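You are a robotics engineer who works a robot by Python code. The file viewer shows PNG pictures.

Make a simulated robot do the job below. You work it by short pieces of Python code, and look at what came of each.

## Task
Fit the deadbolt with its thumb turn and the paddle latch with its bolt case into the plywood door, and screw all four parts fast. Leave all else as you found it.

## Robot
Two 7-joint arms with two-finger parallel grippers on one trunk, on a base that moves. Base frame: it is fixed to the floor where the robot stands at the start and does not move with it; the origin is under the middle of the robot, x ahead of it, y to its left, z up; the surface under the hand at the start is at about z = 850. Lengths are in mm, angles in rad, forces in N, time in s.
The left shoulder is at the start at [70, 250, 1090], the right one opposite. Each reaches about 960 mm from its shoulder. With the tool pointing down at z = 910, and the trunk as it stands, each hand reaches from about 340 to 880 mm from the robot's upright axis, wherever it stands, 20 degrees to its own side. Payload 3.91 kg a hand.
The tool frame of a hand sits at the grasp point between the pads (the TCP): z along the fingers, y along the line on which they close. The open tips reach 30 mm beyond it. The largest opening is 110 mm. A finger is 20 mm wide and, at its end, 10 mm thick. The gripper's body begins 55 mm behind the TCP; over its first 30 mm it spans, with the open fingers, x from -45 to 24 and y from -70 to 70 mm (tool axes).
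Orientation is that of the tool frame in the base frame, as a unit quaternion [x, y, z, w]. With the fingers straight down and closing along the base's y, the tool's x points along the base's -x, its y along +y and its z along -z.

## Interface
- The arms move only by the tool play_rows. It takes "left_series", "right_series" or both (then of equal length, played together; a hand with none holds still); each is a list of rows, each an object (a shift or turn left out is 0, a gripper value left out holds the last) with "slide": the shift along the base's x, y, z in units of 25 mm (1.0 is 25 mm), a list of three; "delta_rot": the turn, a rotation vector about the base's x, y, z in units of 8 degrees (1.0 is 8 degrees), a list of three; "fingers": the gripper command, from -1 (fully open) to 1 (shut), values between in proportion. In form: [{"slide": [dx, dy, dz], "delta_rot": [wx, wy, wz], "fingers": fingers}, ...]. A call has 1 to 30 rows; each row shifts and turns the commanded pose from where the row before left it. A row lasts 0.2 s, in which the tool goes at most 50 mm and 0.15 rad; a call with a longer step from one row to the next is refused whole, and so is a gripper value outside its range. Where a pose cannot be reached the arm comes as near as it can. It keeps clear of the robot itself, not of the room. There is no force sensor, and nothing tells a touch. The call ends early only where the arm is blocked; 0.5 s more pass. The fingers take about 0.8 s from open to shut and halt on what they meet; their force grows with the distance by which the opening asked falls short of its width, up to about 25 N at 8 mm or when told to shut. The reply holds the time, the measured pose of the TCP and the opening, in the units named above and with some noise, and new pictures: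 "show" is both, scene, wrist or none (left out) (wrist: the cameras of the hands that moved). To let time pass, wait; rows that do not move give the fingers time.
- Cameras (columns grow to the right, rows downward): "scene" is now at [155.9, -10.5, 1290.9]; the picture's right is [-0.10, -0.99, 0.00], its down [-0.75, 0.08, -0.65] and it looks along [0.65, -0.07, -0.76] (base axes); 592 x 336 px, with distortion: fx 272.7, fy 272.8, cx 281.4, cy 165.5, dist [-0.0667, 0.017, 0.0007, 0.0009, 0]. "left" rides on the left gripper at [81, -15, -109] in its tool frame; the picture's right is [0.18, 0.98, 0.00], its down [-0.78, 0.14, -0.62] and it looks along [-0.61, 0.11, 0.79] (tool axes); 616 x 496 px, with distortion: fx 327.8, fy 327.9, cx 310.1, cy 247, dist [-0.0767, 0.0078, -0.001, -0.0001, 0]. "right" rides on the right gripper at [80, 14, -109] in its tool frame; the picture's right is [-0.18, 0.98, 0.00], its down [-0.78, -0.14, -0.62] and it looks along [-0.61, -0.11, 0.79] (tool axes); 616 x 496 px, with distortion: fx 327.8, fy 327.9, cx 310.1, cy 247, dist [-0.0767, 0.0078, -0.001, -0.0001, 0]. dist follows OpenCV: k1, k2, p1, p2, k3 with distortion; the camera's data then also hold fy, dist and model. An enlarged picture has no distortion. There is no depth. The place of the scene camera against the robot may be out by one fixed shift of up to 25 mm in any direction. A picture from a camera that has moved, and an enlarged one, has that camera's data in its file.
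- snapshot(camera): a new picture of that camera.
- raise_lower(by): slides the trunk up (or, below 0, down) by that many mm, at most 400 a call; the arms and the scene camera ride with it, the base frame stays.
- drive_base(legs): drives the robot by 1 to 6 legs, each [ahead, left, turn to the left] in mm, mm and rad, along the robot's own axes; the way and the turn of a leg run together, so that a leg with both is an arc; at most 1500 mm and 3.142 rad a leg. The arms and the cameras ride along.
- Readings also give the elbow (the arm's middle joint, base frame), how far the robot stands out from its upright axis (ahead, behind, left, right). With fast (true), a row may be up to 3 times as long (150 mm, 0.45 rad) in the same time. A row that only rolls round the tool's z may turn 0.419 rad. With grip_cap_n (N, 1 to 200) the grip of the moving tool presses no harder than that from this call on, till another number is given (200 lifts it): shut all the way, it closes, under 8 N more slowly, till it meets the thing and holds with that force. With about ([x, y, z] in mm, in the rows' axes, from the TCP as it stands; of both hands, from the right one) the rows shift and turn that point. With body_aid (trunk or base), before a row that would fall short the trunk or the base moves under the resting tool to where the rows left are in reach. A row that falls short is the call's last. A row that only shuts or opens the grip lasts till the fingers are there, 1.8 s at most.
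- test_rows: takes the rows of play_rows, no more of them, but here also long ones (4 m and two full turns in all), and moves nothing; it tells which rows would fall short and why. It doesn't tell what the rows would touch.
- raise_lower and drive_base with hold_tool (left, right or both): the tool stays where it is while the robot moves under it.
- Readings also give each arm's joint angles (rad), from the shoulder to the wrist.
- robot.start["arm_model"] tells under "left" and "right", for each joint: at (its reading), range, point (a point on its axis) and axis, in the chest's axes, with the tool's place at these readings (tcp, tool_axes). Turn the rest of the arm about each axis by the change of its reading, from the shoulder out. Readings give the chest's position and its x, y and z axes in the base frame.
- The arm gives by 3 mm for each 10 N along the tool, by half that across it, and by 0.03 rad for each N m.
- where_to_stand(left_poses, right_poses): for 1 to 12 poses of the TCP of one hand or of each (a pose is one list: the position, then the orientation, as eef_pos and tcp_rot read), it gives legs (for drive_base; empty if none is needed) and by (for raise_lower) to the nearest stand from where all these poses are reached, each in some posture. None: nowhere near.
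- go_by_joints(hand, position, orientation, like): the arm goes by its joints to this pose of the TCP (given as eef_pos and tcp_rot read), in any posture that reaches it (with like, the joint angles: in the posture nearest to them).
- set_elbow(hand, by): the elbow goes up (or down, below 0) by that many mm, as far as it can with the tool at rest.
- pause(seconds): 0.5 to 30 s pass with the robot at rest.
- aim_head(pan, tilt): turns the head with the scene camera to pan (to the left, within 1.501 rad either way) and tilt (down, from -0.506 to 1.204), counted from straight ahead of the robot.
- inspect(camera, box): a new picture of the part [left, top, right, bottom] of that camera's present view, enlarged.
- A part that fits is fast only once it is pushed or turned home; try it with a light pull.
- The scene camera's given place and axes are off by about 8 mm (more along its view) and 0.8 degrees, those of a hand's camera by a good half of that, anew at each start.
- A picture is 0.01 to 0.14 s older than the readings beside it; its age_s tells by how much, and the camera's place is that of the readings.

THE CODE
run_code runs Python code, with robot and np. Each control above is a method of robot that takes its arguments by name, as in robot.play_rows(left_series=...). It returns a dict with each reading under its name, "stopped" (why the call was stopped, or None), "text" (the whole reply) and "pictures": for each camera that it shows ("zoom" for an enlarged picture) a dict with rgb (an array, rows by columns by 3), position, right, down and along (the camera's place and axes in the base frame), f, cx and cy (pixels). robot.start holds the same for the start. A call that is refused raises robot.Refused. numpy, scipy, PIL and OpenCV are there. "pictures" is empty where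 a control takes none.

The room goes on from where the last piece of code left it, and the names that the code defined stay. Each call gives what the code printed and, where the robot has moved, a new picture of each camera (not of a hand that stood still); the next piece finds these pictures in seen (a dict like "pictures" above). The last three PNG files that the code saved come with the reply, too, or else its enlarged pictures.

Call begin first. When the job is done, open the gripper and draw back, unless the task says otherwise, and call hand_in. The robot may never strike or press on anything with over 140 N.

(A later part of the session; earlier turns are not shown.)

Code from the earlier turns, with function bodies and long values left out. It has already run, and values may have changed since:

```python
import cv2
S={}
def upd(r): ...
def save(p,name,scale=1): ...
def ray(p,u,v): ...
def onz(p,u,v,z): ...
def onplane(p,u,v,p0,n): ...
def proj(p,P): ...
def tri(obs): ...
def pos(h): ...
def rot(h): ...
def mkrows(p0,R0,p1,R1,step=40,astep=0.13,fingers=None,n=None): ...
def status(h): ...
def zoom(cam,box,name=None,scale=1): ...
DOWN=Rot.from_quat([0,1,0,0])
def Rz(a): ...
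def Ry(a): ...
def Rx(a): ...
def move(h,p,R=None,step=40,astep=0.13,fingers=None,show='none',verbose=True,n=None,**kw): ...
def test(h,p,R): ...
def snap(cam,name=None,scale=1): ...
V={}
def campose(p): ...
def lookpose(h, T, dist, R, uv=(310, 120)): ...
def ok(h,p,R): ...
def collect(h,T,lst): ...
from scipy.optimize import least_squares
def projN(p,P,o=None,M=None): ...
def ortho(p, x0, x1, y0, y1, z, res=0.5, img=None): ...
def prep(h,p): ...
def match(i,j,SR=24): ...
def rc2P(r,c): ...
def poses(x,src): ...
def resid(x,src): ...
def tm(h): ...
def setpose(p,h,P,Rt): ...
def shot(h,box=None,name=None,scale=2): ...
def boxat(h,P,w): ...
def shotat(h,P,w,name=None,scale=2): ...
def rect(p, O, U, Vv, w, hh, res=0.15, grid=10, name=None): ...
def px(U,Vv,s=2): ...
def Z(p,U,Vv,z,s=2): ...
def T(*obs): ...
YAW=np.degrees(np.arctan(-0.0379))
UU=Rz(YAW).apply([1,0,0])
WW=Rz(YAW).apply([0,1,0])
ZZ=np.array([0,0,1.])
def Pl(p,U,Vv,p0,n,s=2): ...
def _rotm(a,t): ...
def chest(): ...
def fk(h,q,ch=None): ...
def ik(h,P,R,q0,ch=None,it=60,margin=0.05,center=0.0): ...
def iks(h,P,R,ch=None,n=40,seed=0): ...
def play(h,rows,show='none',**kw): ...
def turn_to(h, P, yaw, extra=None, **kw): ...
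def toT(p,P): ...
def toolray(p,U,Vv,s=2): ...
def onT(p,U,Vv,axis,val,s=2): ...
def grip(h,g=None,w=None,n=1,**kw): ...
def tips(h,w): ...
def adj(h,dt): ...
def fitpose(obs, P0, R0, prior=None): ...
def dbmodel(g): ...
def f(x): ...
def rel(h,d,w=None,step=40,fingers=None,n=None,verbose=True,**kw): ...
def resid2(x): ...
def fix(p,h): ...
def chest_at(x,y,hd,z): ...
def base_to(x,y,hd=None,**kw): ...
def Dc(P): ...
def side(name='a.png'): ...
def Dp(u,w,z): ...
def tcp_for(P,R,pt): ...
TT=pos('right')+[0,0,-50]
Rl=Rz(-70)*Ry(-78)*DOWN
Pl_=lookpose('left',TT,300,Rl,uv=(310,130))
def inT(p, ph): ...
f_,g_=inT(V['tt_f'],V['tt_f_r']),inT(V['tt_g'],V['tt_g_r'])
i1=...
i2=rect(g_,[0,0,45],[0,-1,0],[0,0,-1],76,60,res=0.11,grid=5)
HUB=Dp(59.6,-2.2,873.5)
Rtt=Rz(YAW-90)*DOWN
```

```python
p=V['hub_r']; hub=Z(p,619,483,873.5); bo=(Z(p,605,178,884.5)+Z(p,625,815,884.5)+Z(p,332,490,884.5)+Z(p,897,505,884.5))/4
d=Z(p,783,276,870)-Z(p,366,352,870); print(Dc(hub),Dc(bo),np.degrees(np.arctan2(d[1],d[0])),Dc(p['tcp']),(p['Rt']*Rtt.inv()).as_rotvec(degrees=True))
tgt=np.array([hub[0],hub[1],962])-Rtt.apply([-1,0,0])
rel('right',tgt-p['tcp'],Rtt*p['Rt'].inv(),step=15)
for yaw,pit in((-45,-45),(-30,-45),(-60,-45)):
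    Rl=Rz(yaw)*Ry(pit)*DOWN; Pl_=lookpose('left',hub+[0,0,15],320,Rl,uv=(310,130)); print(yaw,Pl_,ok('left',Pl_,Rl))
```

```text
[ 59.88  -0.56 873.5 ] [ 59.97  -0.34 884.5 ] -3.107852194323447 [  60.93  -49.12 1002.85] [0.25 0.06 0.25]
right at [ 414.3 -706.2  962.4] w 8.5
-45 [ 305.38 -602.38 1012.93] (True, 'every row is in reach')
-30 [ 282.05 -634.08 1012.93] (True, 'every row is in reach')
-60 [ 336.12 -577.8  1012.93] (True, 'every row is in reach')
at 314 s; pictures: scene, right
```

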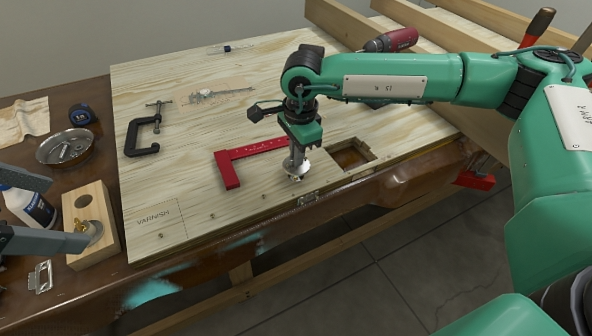

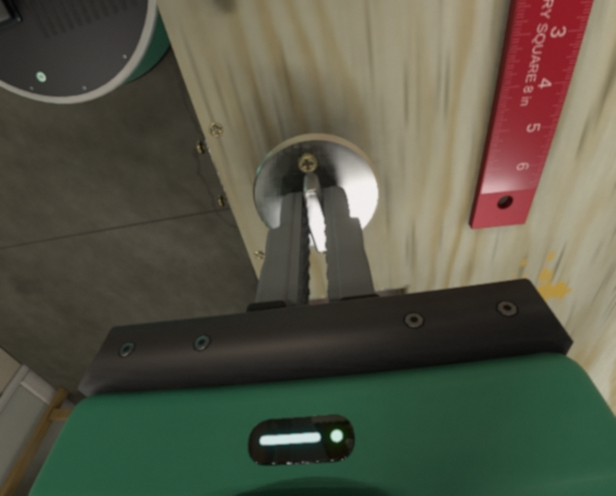

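```python
Rl=Rz(-25)*Ry(-55)*DOWN; Pl_=lookpose('left',hub+[0,0,15],330,Rl,uv=(310,130)); print(Pl_,ok('left',Pl_,Rl))
move('left',[270,-520,1080],Rz(-35)*Ry(-40)*DOWN); move('left',Pl_,Rl); upd(robot.pause(seconds=0.5))
def watch_tt(name='a.png'):
    upd(robot.pause(seconds=0.5)); l=shotat('left',hub+[0,0,25],110); r_=shot('right'); print('axis',Dc(r_['tcp']+r_['Rt'].apply([-1,0,69.5])),(r_['Rt']*Rtt.inv()).as_rotvec(degrees=True))
    d=(hub-l['position'])*[1,1,0]; d/=np.linalg.norm(d)
    rect(l,hub+[0,0,11],np.cross(d,ZZ),ZZ,80,70,res=0.08,grid=5,name=name); return l
l=watch_tt()
```

```text
[ 249.81 -634.18  987.75] (True, 'every row is in reach')
left at [ 270.3 -518.7 1079.5] err [ 0.3  1.3 -0.5] rot err [-0.21 -0.03  0.12] w 110.0
left at [ 250.2 -636.1  987.1] err [ 0.39 -1.92 -0.65] rot err [ 0.07  0.33 -0.01] w 110.0
axis [ 61.26  -1.61 892.41] [ 0.17 -0.28 -0.23]
at 318 s; pictures: scene, left, a.png
```

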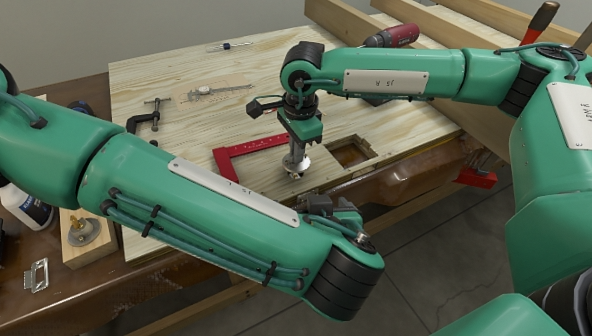

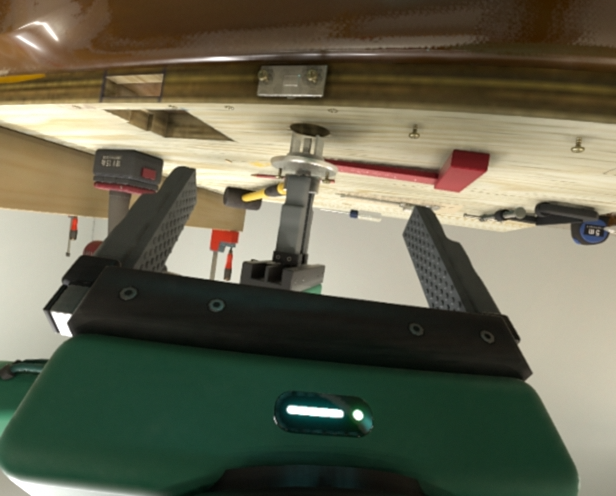

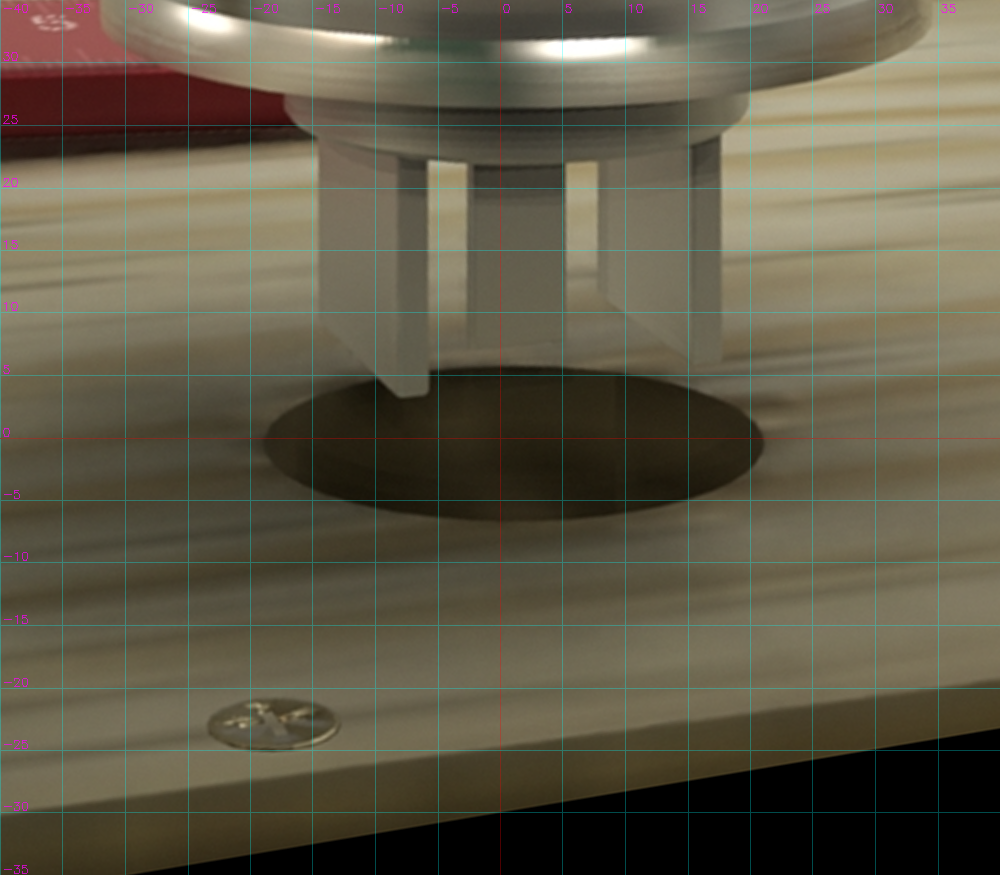

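```python
p=V['bore_a']
pts=np.array([Dc(Z(p,u,v,884.5))[:2] for u,v in ((471,745),(799,735),(640,596),(630,880))])
cfit=least_squares(lambda c:np.linalg.norm(pts-c[:2],axis=1)-c[2],[60,0,19]).x; s1m=Dc(Z(p,916,261,884.5)); s2m=Dc(Z(p,10,396,884.5)); print(cfit,s1m,s2m)
r1=shotat('right',Dp(7.5,33.7,884.5),110); r2=shotat('right',Dp(7.5,-59.3,884.5),110)
save(np.hstack([rect(r1,Dp(*s1m),-WW,UU,24,24,res=0.05,grid=2),rect(r2,Dp(*s2m),-WW,UU,24,24,res=0.05,grid=2)]),'a.png')
print(Dc(r1['tcp']+r1['Rt'].apply([-1,0,69.5])))
```

```text
[58.35 -0.51 19.54] [  7.53  33.72 884.5 ] [  7.65 -59.34 884.5 ]
[ 61.26  -1.61 892.41]
at 318 s; pictures: a.png
```

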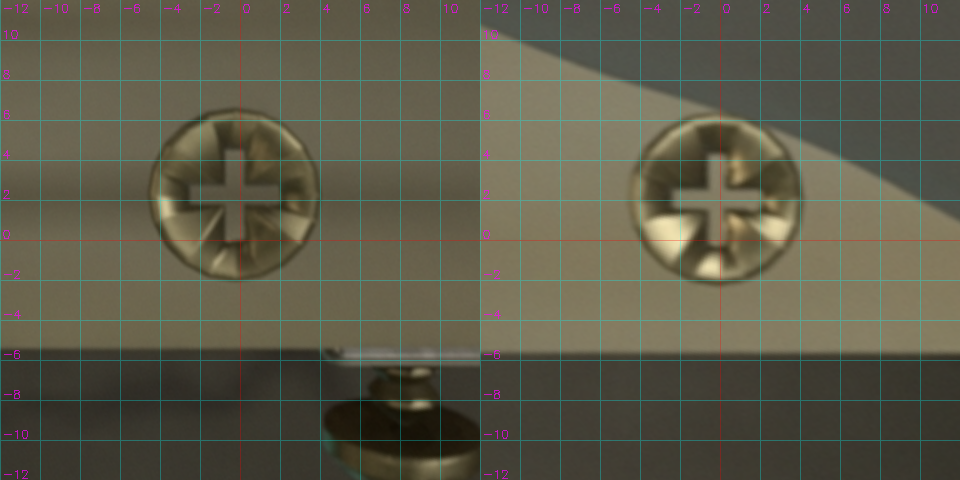

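```python
ref=shotat('right',pos('right')+rot('right').apply([0,0,35]),200)
def slipimg(h,ref,P,w):
    l=shotat(h,pos(h)+rot(h).apply(P),w); g=cv2.cvtColor(ref['rgb'],cv2.COLOR_RGB2GRAY)
    return np.dstack([cv2.cvtColor(l['rgb'],cv2.COLOR_RGB2GRAY),g,g])
rel('right',WW*0.4+[0,0,-16],step=4); rel('right',[0,0,-8],step=1); l=watch_tt(); save(slipimg('right',ref,[0,0,35],200),'b.png')
```

```text
right at [ 414.2 -705.6  947.8] w 8.5
right at [ 414.4 -706.2  942.8] w 8.5
axis [ 60.92  -0.56 873.92] [ 0.19 -0.28 -0.2 ]
at 322 s; pictures: scene, right, a.png, b.png
```

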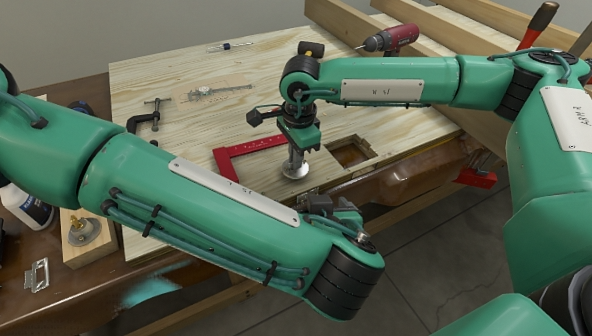

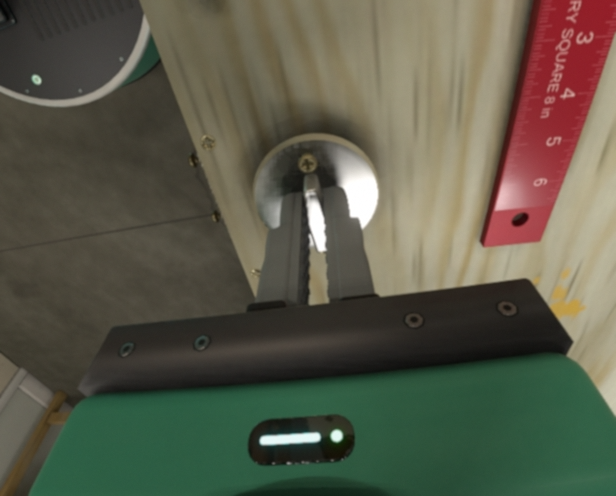

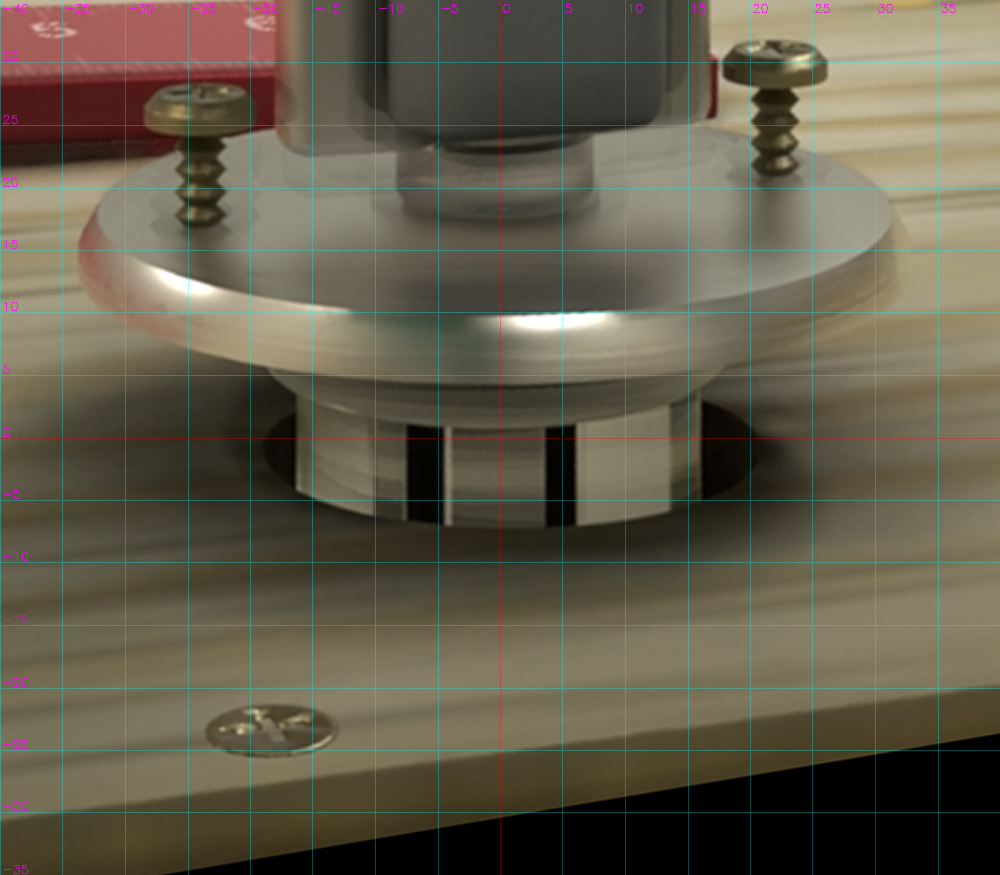

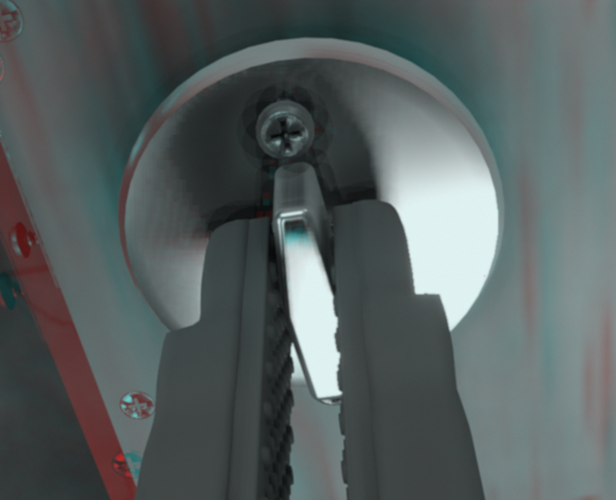

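```python
rel('right',[0,0,6],step=2); l=watch_tt()
def ownloc():
    r1=shotat('right',Dp(7.5,33.7,884.5),110); r2=shotat('right',Dp(7.5,-59.3,884.5),110)
    print(Dc(r1['tcp']+r1['Rt'].apply([-1,0,69.5])))
    return np.hstack([rect(r1,Dp(*s1m),-WW,UU,24,24,res=0.05,grid=2),rect(r2,Dp(*s2m),-WW,UU,24,24,res=0.05,grid=2)])
save(ownloc(),'b.png')
```

```text
right at [ 413.9 -704.5  943.7] w 8.5
axis [ 60.32  -0.49 876.39] [ 0.14 -0.31 -0.22]
[ 60.32  -0.49 876.39]
at 324 s; pictures: scene, a.png, b.png
```

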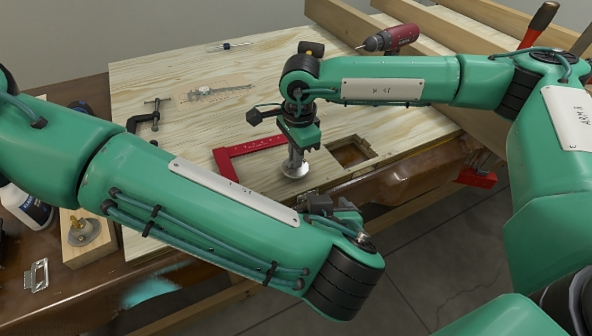

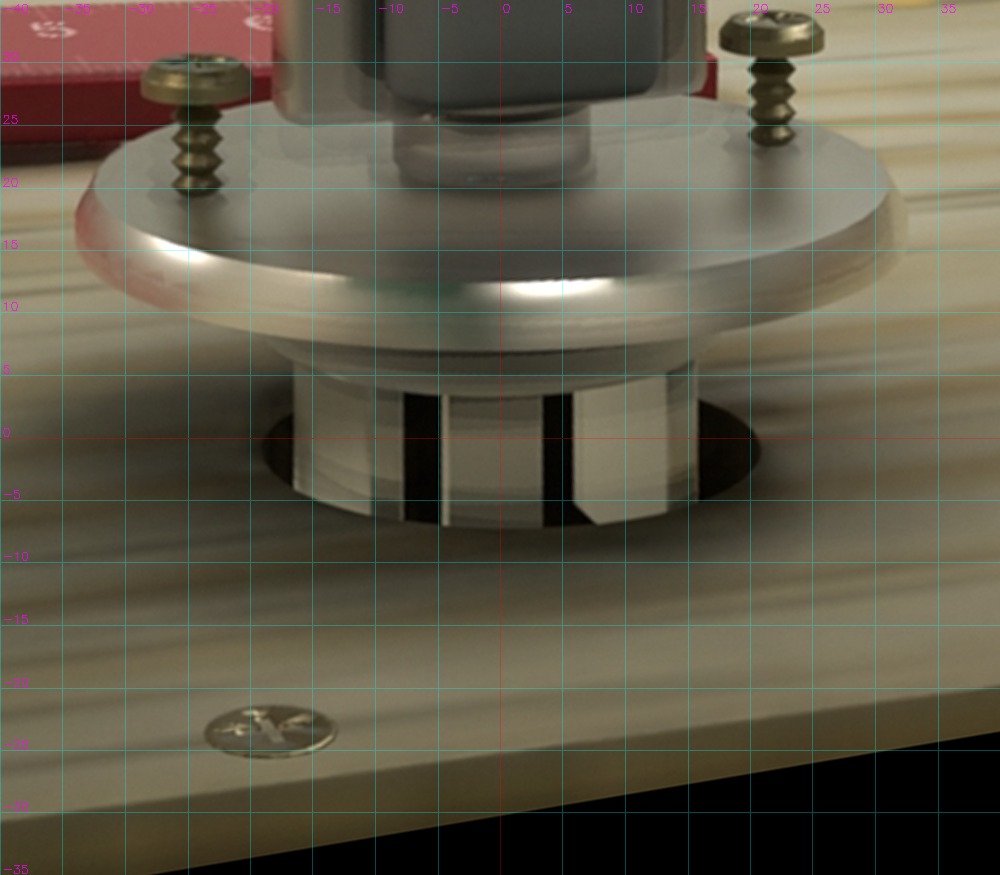

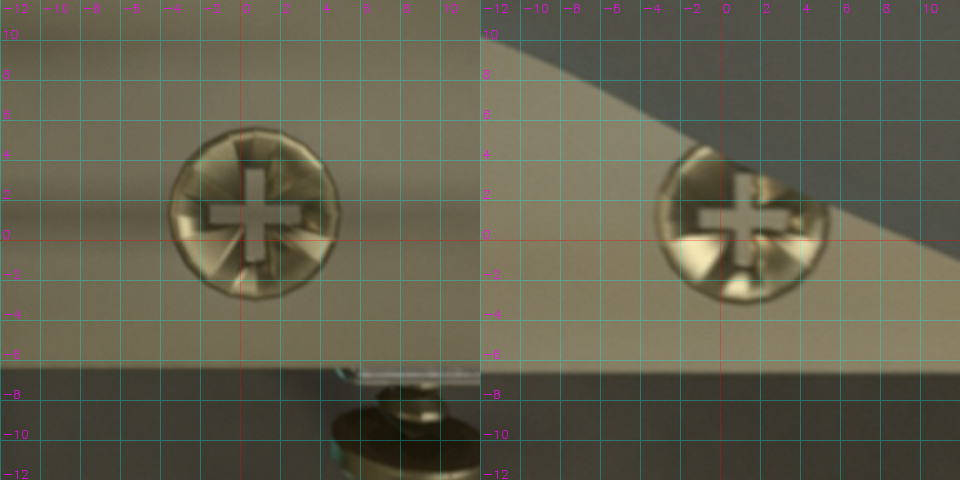

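```python
rel('right',-WW*1.7,n=2); l=watch_tt('b.png')
rel('right',[0,0,-6.5],step=1); l=watch_tt('a.png')
```

```text
right at [ 414.2 -707.9  945.9] w 8.5
axis [ 60.39  -2.65 875.47] [ 0.16 -0.26 -0.26]
right at [ 414.3 -707.1  938.5] w 8.5
axis [ 59.97  -1.36 869.62] [ 0.08 -0.29 -0.23]
at 327 s; pictures: scene, right, b.png, a.png
```

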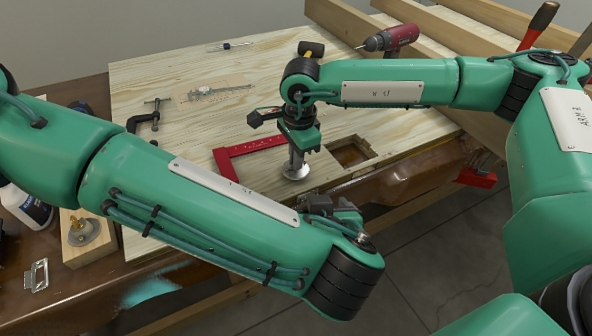

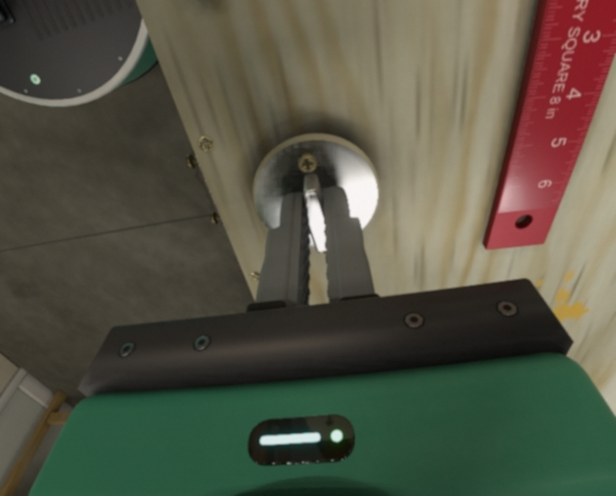

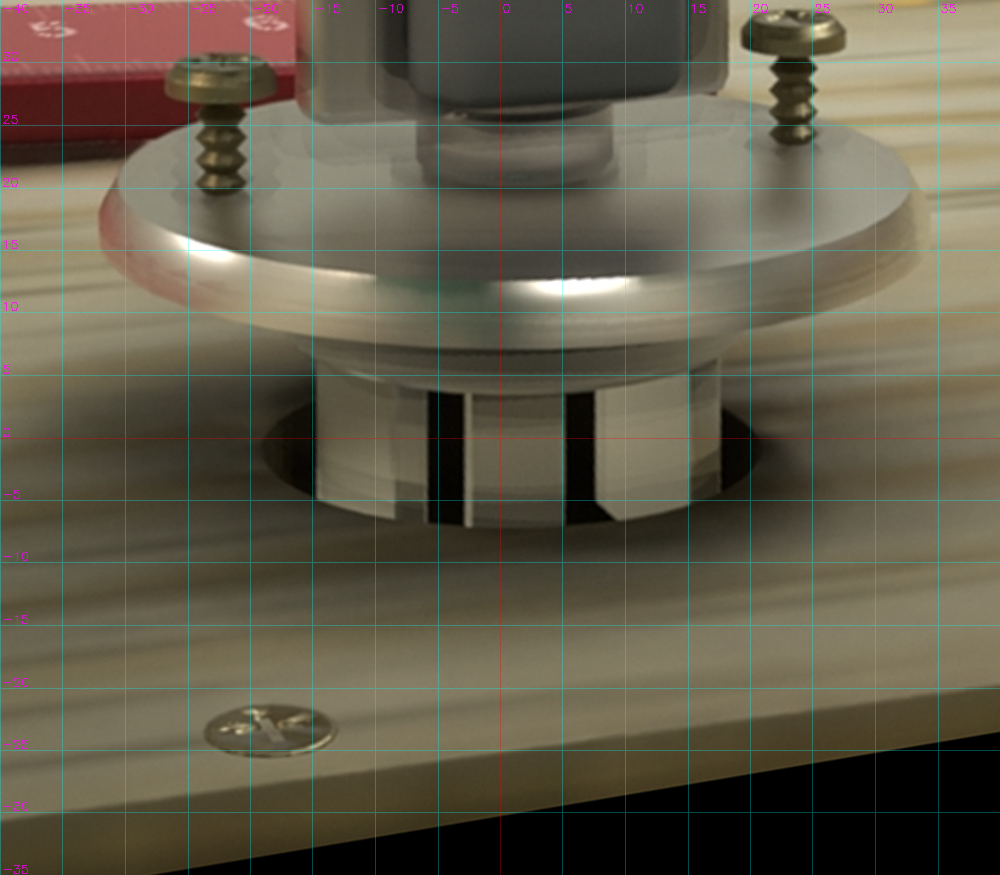

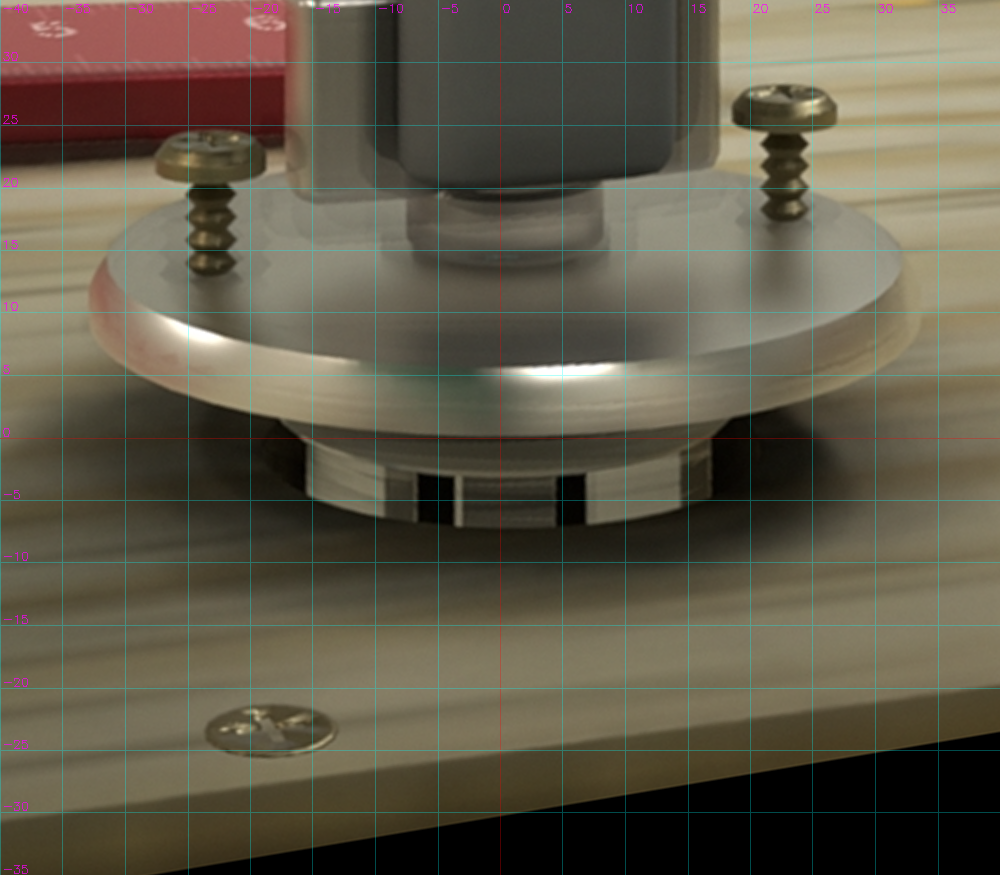

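```python
rel('right',[0,0,-6]-WW*0.2,step=1); l=watch_tt('b.png')
rel('right',[0,0,-7],step=1); l=watch_tt('a.png')
```

```text
right at [ 414.4 -706.7  932.1] w 8.5
axis [ 60.44  -1.93 863.  ] [ 0.16 -0.31 -0.28]
right at [ 414.6 -707.3  928.8] w 8.5
axis [ 60.44  -1.23 858.59] [ 0.19 -0.25 -0.25]
at 331 s; pictures: scene, right, b.png, a.png
```

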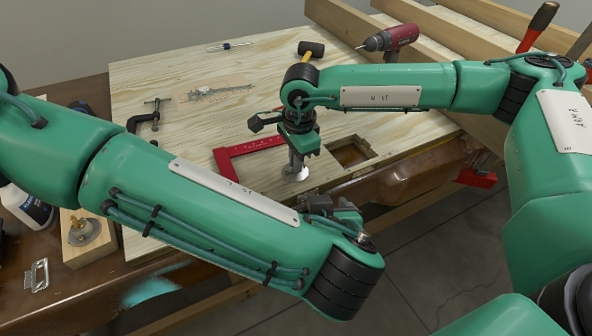

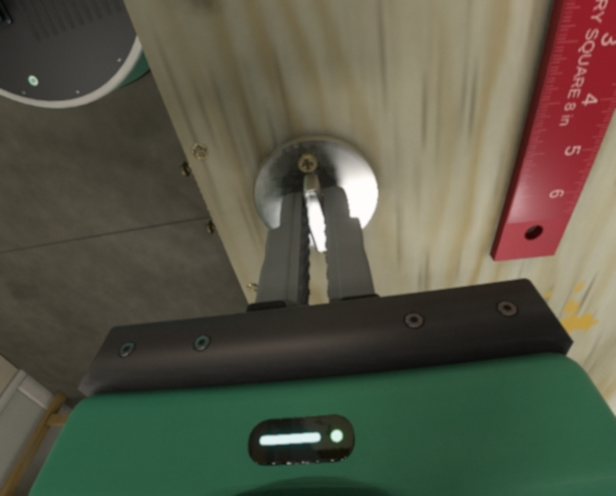

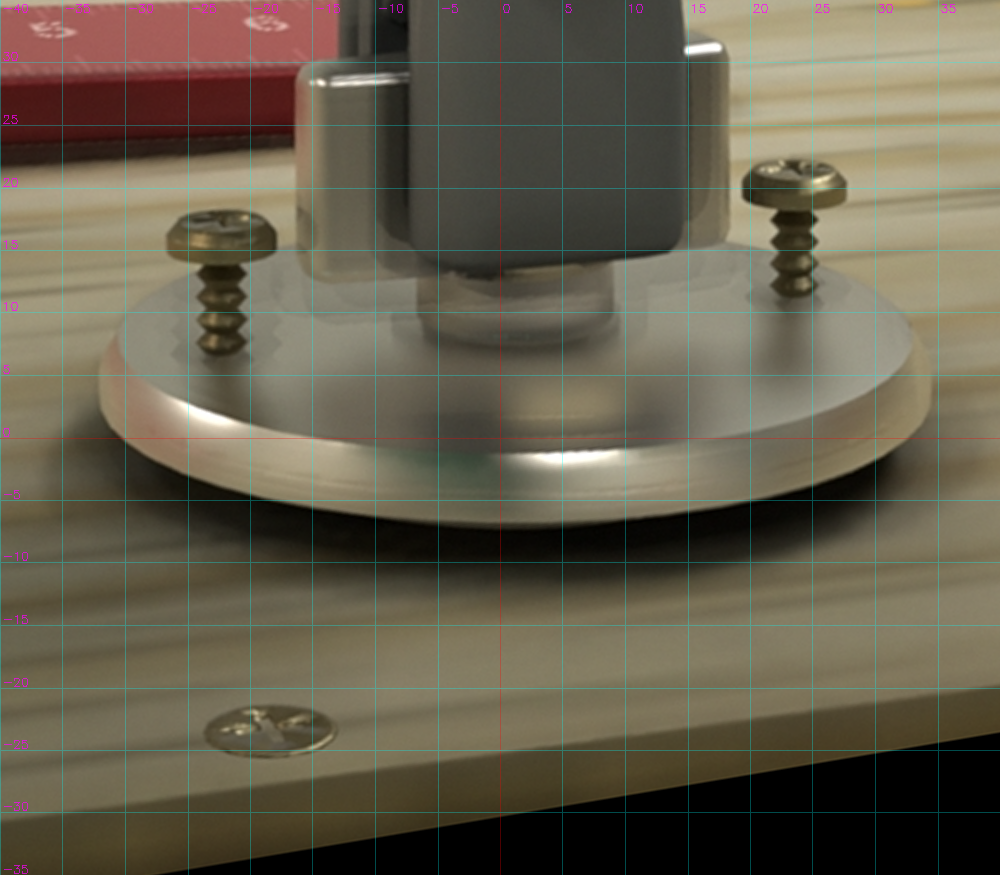

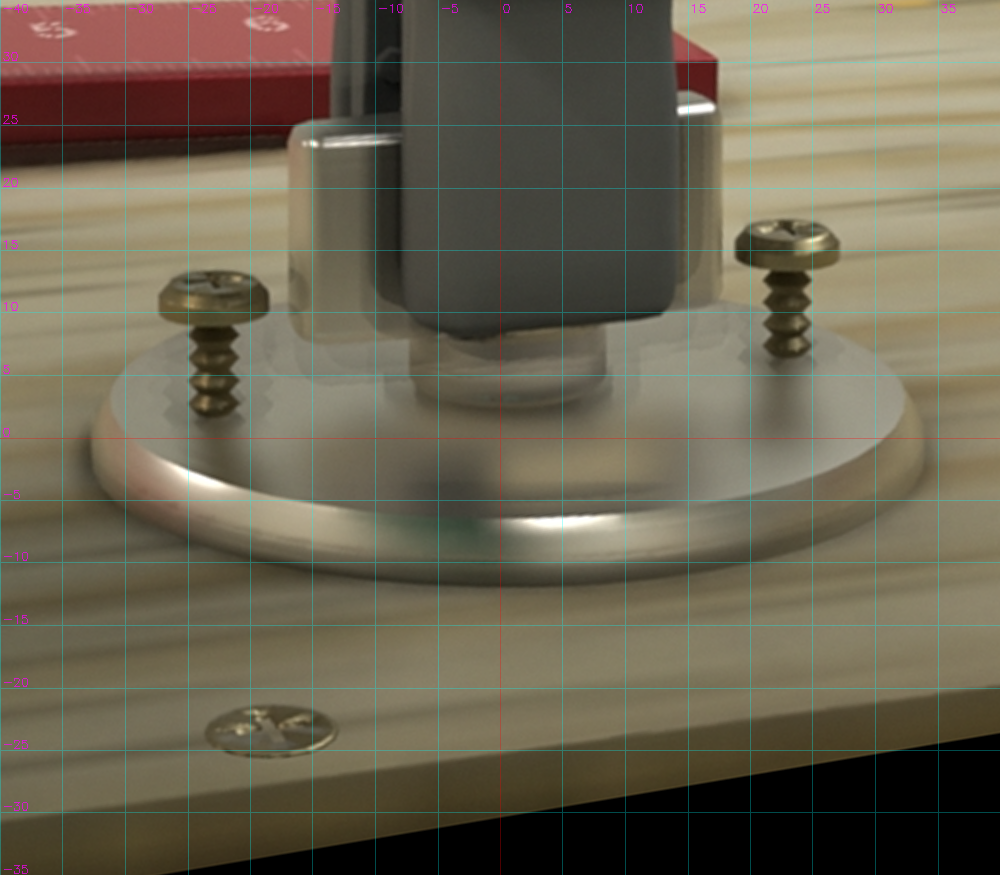

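```python
rel('right',[0,0,-2],n=2); rel('right',[0,0,3],n=2); grip('right',w=26,n=2); rel('right',[0,0,50],step=10); l=watch_tt('a.png')
move('right',[400,-900,1130],Rtt)
Rl=Rz(-25)*Ry(-50)*DOWN; Pl_=lookpose('left',Dp(0,-168,870),260,Rl,uv=(310,130)); print(Pl_,ok('left',Pl_,Rl))
```

```text
right at [ 414.6 -707.3  928.8] w 8.5
right at [ 414.6 -707.3  928.8] w 8.5
right width 25.4
right at [ 414.7 -706.7  977.2] w 25.4
axis [ 60.44  -1.58 907.91] [ 0.21 -0.26 -0.22]
right at [ 400.6 -900.4 1130.7] err [ 0.6 -0.4  0.7] rot err [ 0.   0.  -0.1] w 25.4
[ 252.56 -827.02  958.54] (False, "left hand would fall short: row 4, 5, 6, 7, 8 (row 4: the arm would meet the robot's body; short by 18.0 mm and 0.0 rad; no clear posture reaches the last pose from here; it does with the base -141.0 mm ahead and -141.0 to the left; with body_aid the robot looks for a place from which the rows are in reach)")
at 337 s; pictures: scene, right, a.png
```

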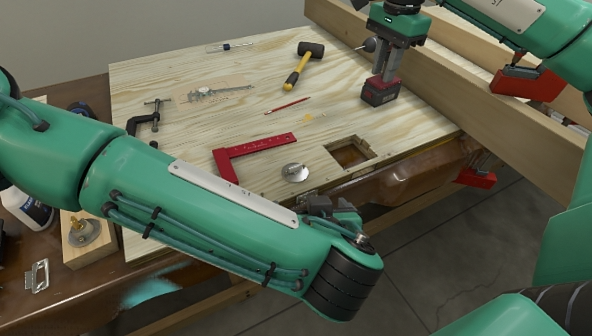

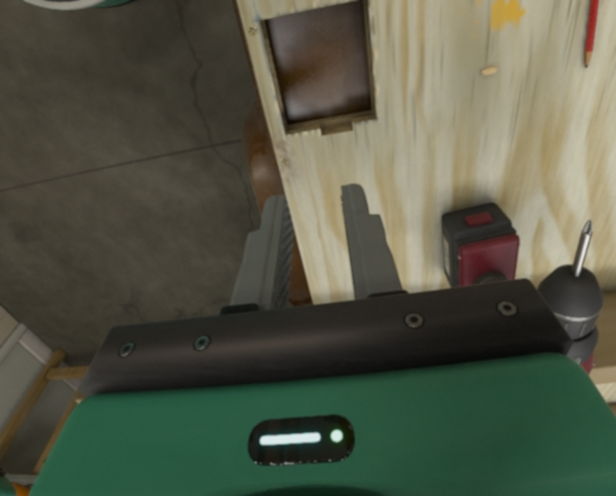

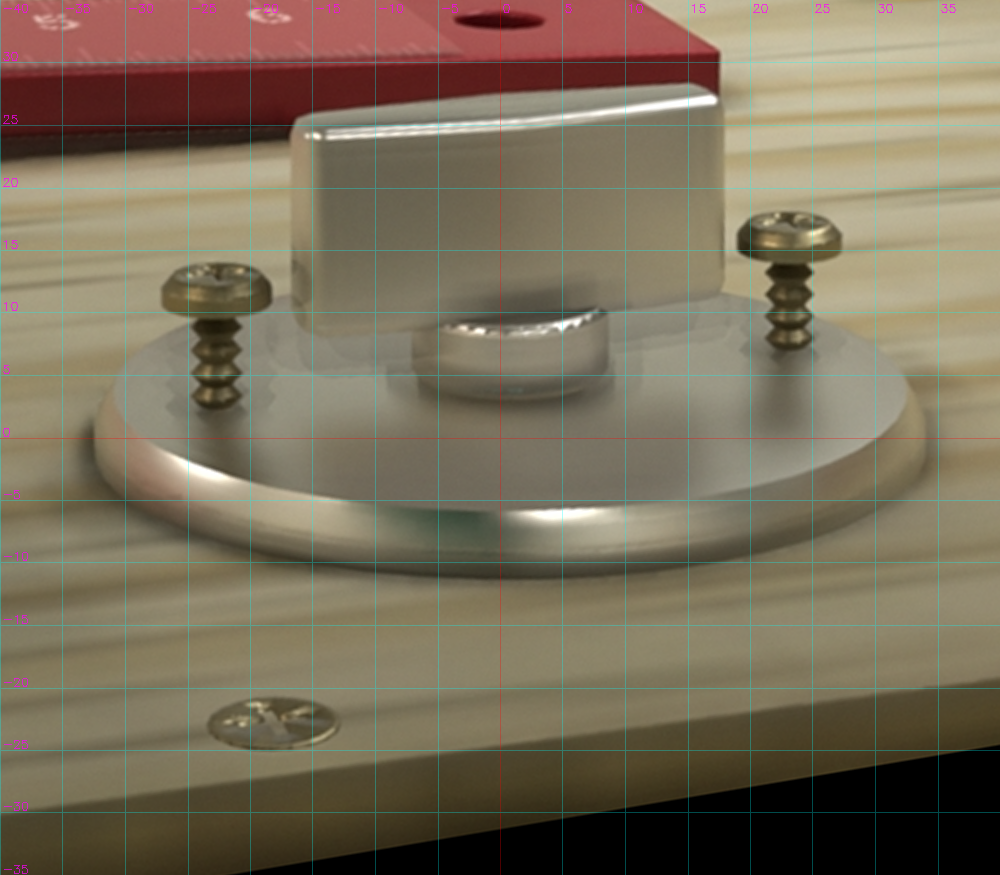

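```python
l=V['mort_l']=shotat('left',Dp(0,-168,872),120)
rect(l,Dp(0,-168,867),-WW,ZZ,110,50,res=0.1,grid=5,name='a.png')
l=V['dbf_l']=shotat('left',Dp(0,0,872),120)
rect(l,Dp(-3,0,867),-WW,ZZ,80,50,res=0.1,grid=5,name='b.png')
V['cut_r']=shotat('right',Dp(60,-170,884.5),170)
rect(V['cut_r'],Dp(60,-170,884.5),-WW,UU,140,130,res=0.13,grid=10,name='c.png');
```

```text
at 337 s; pictures: a.png, b.png, c.png
```

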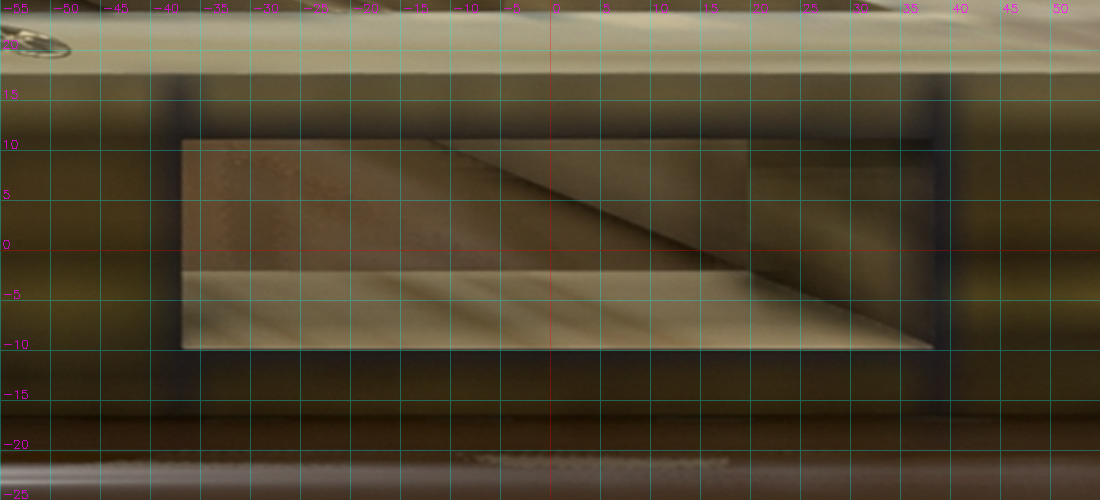

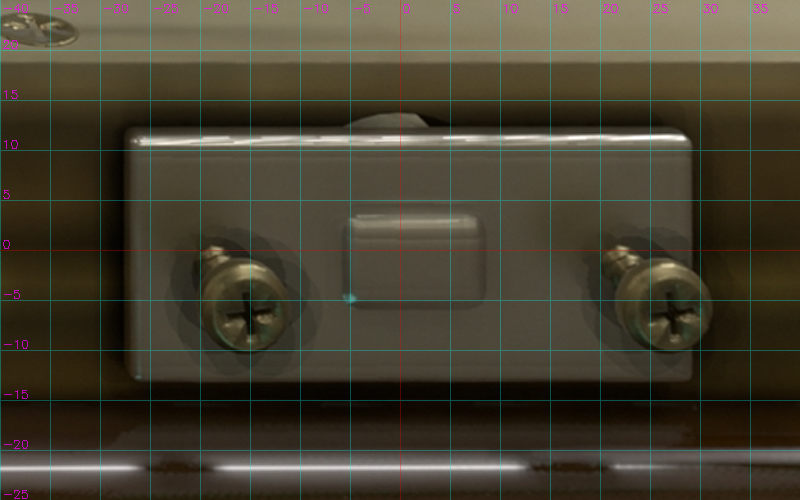

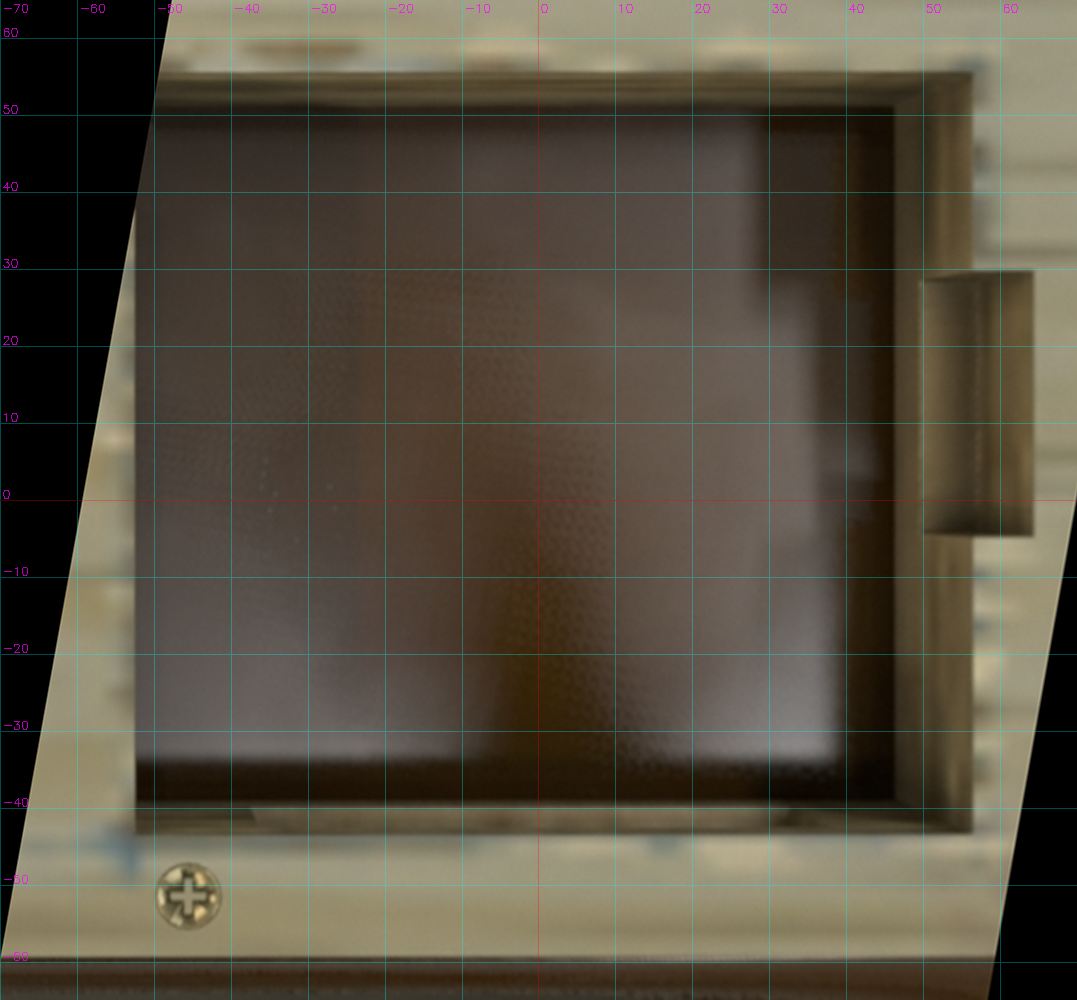

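```python
a,b=V['bc_a'],V['bc_b']; Q={}
for n,(ua,va,ub,vb) in dict(plateL_back=(1052,670,180,507),plateL_front=(1058,690,174,488),plateR_back=(236,975,1211,262),plateR_front=(243,994,1213,237),
   caseL=(836,476,416,656),caseL2=(654,553,606,613),caseR2=(434,644,848,558),caseR=(269,711,1048,512),loopL=(604,584,660,571),loopR=(493,629,783,545),rootL=(902,712,347,470),rootR=(357,910,1035,308)).items():
    Q[n],e=T((a,ua,va),(b,ub,vb)); print(n,Q[n],e)
move('left',[250,-480,1100],Rz(-30)*Ry(-20)*DOWN); move('left',[280,-150,1130],DOWN)
move('right',[330,-720,1130],Rtt); grip('right',-1)
base_to(-150,50)
upd(robot.aim_head(pan=-0.1,tilt=0.8))
d=Q['plateL_back']-Q['plateR_back']; yb=np.degrees(np.arctan2(-d[0],d[1])); print(np.linalg.norm(d),yb)
Rbc=Rz(yb-180)*Ry(6.3); Rg=Rbc*DOWN
ptop=(Q['plateL_back']+Q['plateR_back'])/2; Pg=ptop+Rbc.apply([-6,0,14]); print(Pg)
move('right',Pg+[0,0,200],Rg); move('right',Pg+Rbc.apply([0,0,30]),Rg,step=25); upd(robot.pause(seconds=0.5))
V['bc_c']=shotat('right',ptop,300,'a.png'); print(S['right_elbow'])
```

```text
plateL_back [425.47  36.81 872.63] [0.09, 0.09]
plateL_front [427.77  37.19 872.92] [0.27, 0.27]
plateR_back [446.07 -67.37 872.92] [0.47, 0.47]
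plateR_front [448.63 -67.11 873.21] [0.44, 0.44]
caseL [402.01  14.47 866.12] [0.23, 0.23]
caseL2 [406.53  -7.16 866.43] [0.42, 0.42]
caseR2 [412.07 -34.19 866.7 ] [0.33, 0.33]
caseR [416.38 -55.68 866.58] [0.49, 0.49]
loopL [409.65 -13.47 863.61] [0.38, 0.38]
loopR [412.33 -27.23 863.97] [0.31, 0.31]
rootL [427.83  19.25 871.19] [0.28, 0.28]
rootR [441.16 -50.76 870.57] [0.72, 0.72]
left at [ 249.6 -476.9 1099.8] err [-0.4  3.1 -0.2] rot err [-0.21 -0.33 -0.02] w 110.0
left at [ 278.7 -153.  1131.2] err [-1.3 -3.   1.2] rot err [ 0.34  0.34 -0.34] w 110.0
right at [ 328.3 -718.3 1131.3] err [-1.7  1.7  1.3] rot err [0.17 0.16 0.23] w 25.4
right width 110.0
base [-146.6, 55.6, -0.002] chest [-144.1, 59.4, 1183.5]
106.19302026835204 11.186006414334265
[440.11 -14.42 887.35]
right at [ 440.8  -12.9 1085.7] err [ 0.69  1.52 -1.65] rot err [-0.05  0.08 -0.04] w 110.0
right at [436.4 -16.4 916.3] err [-0.48 -1.34 -0.87] rot err [0.05 0.09 0.19] w 110.0
[285.4, -362.0, 1179.1]
at 356 s; pictures: scene, right, left, a.png
```

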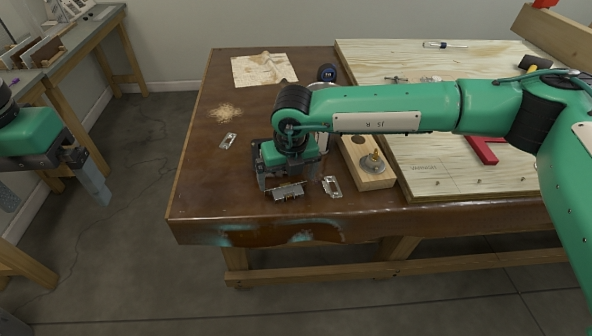

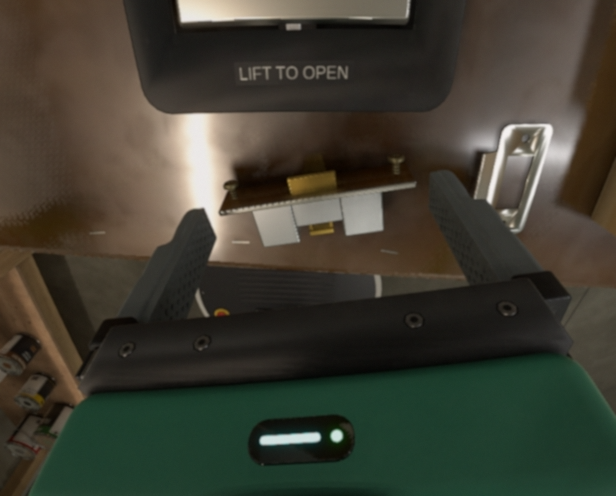

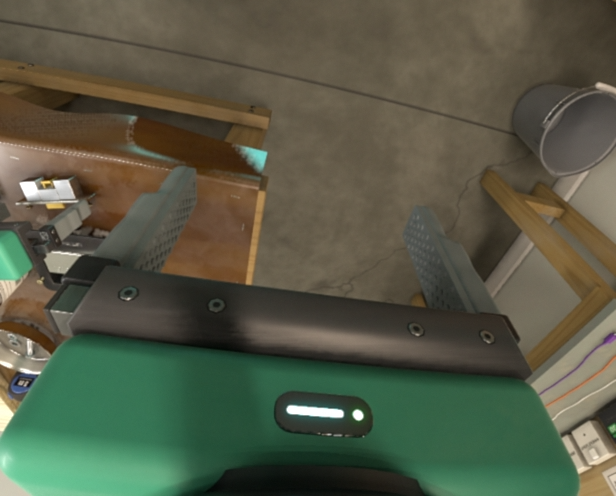

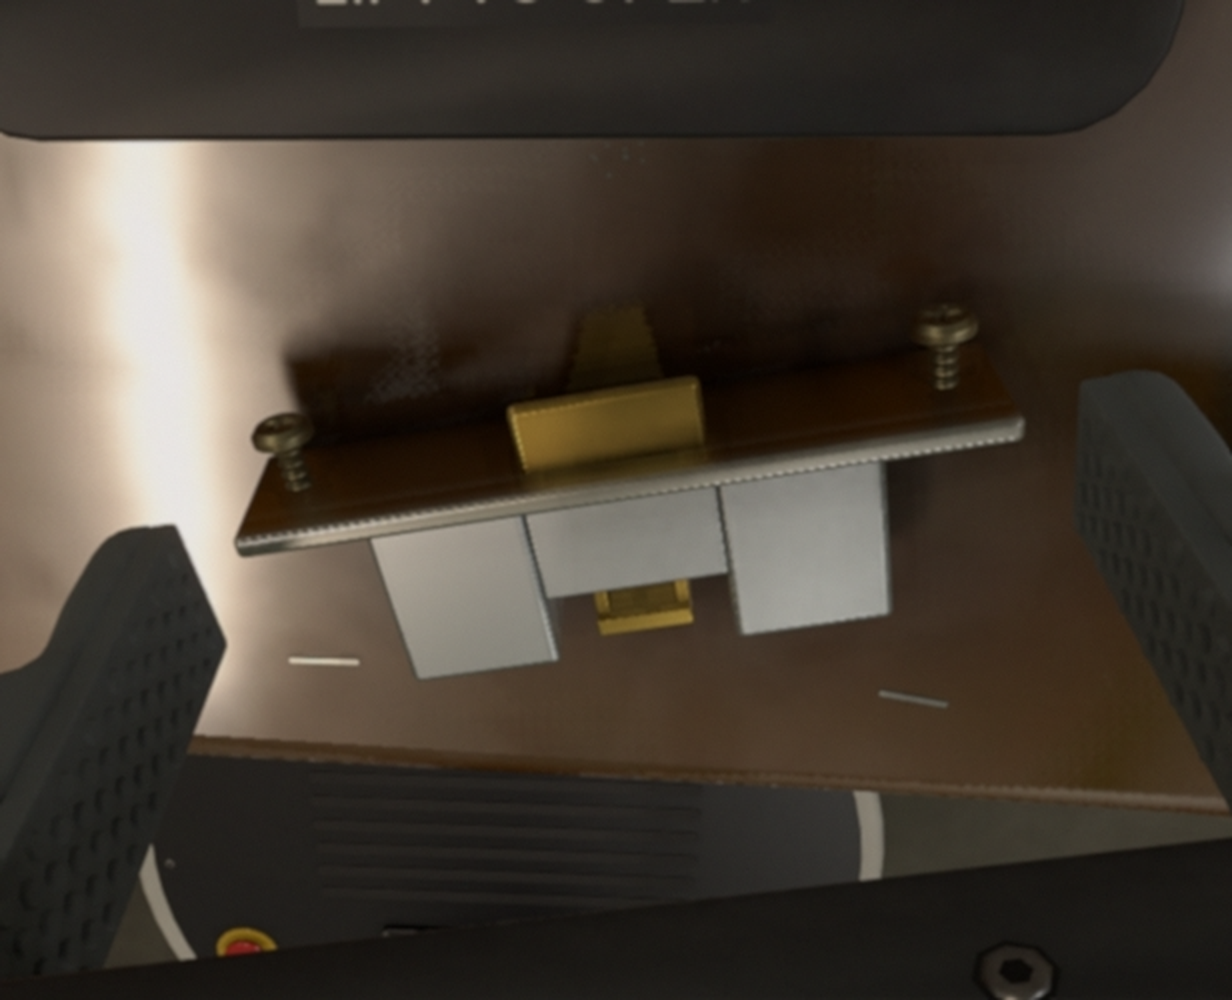

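```python
c=V['bc_c']
def ends(c,uL,uR):
    zs=np.linspace(0,70,701); best=None
    for z in zs:
        A=onT(c,*uL,2,z);Bq=onT(c,*uR,2,z); e=abs(np.linalg.norm(A-Bq)-106.3)
        if best is None or e<best[0]: best=(e,A,Bq)
    return best[1],best[2]
A,Bq=ends(c,(239,557),(1025,440)); print(A,Bq, toT(c,Z(c,239,557,872.8)),toT(c,Z(c,1025,440,872.8)))
m=(A+Bq)/2
rel('right',c['Rt'].apply([m[0]+6,m[1],m[2]-36]),step=4); upd(robot.pause(seconds=0.5))
V['bc_d']=shotat('right',ptop,300,'a.png')
```

```text
[ -3.42 -53.94  43.7 ] [-3.85 52.39 43.7 ] [ -3.23 -53.79  43.36] [-3.59 52.27 43.26]
right at [439.6 -15.1 908.5] w 110.0
at 357 s; pictures: scene, right, a.png
```

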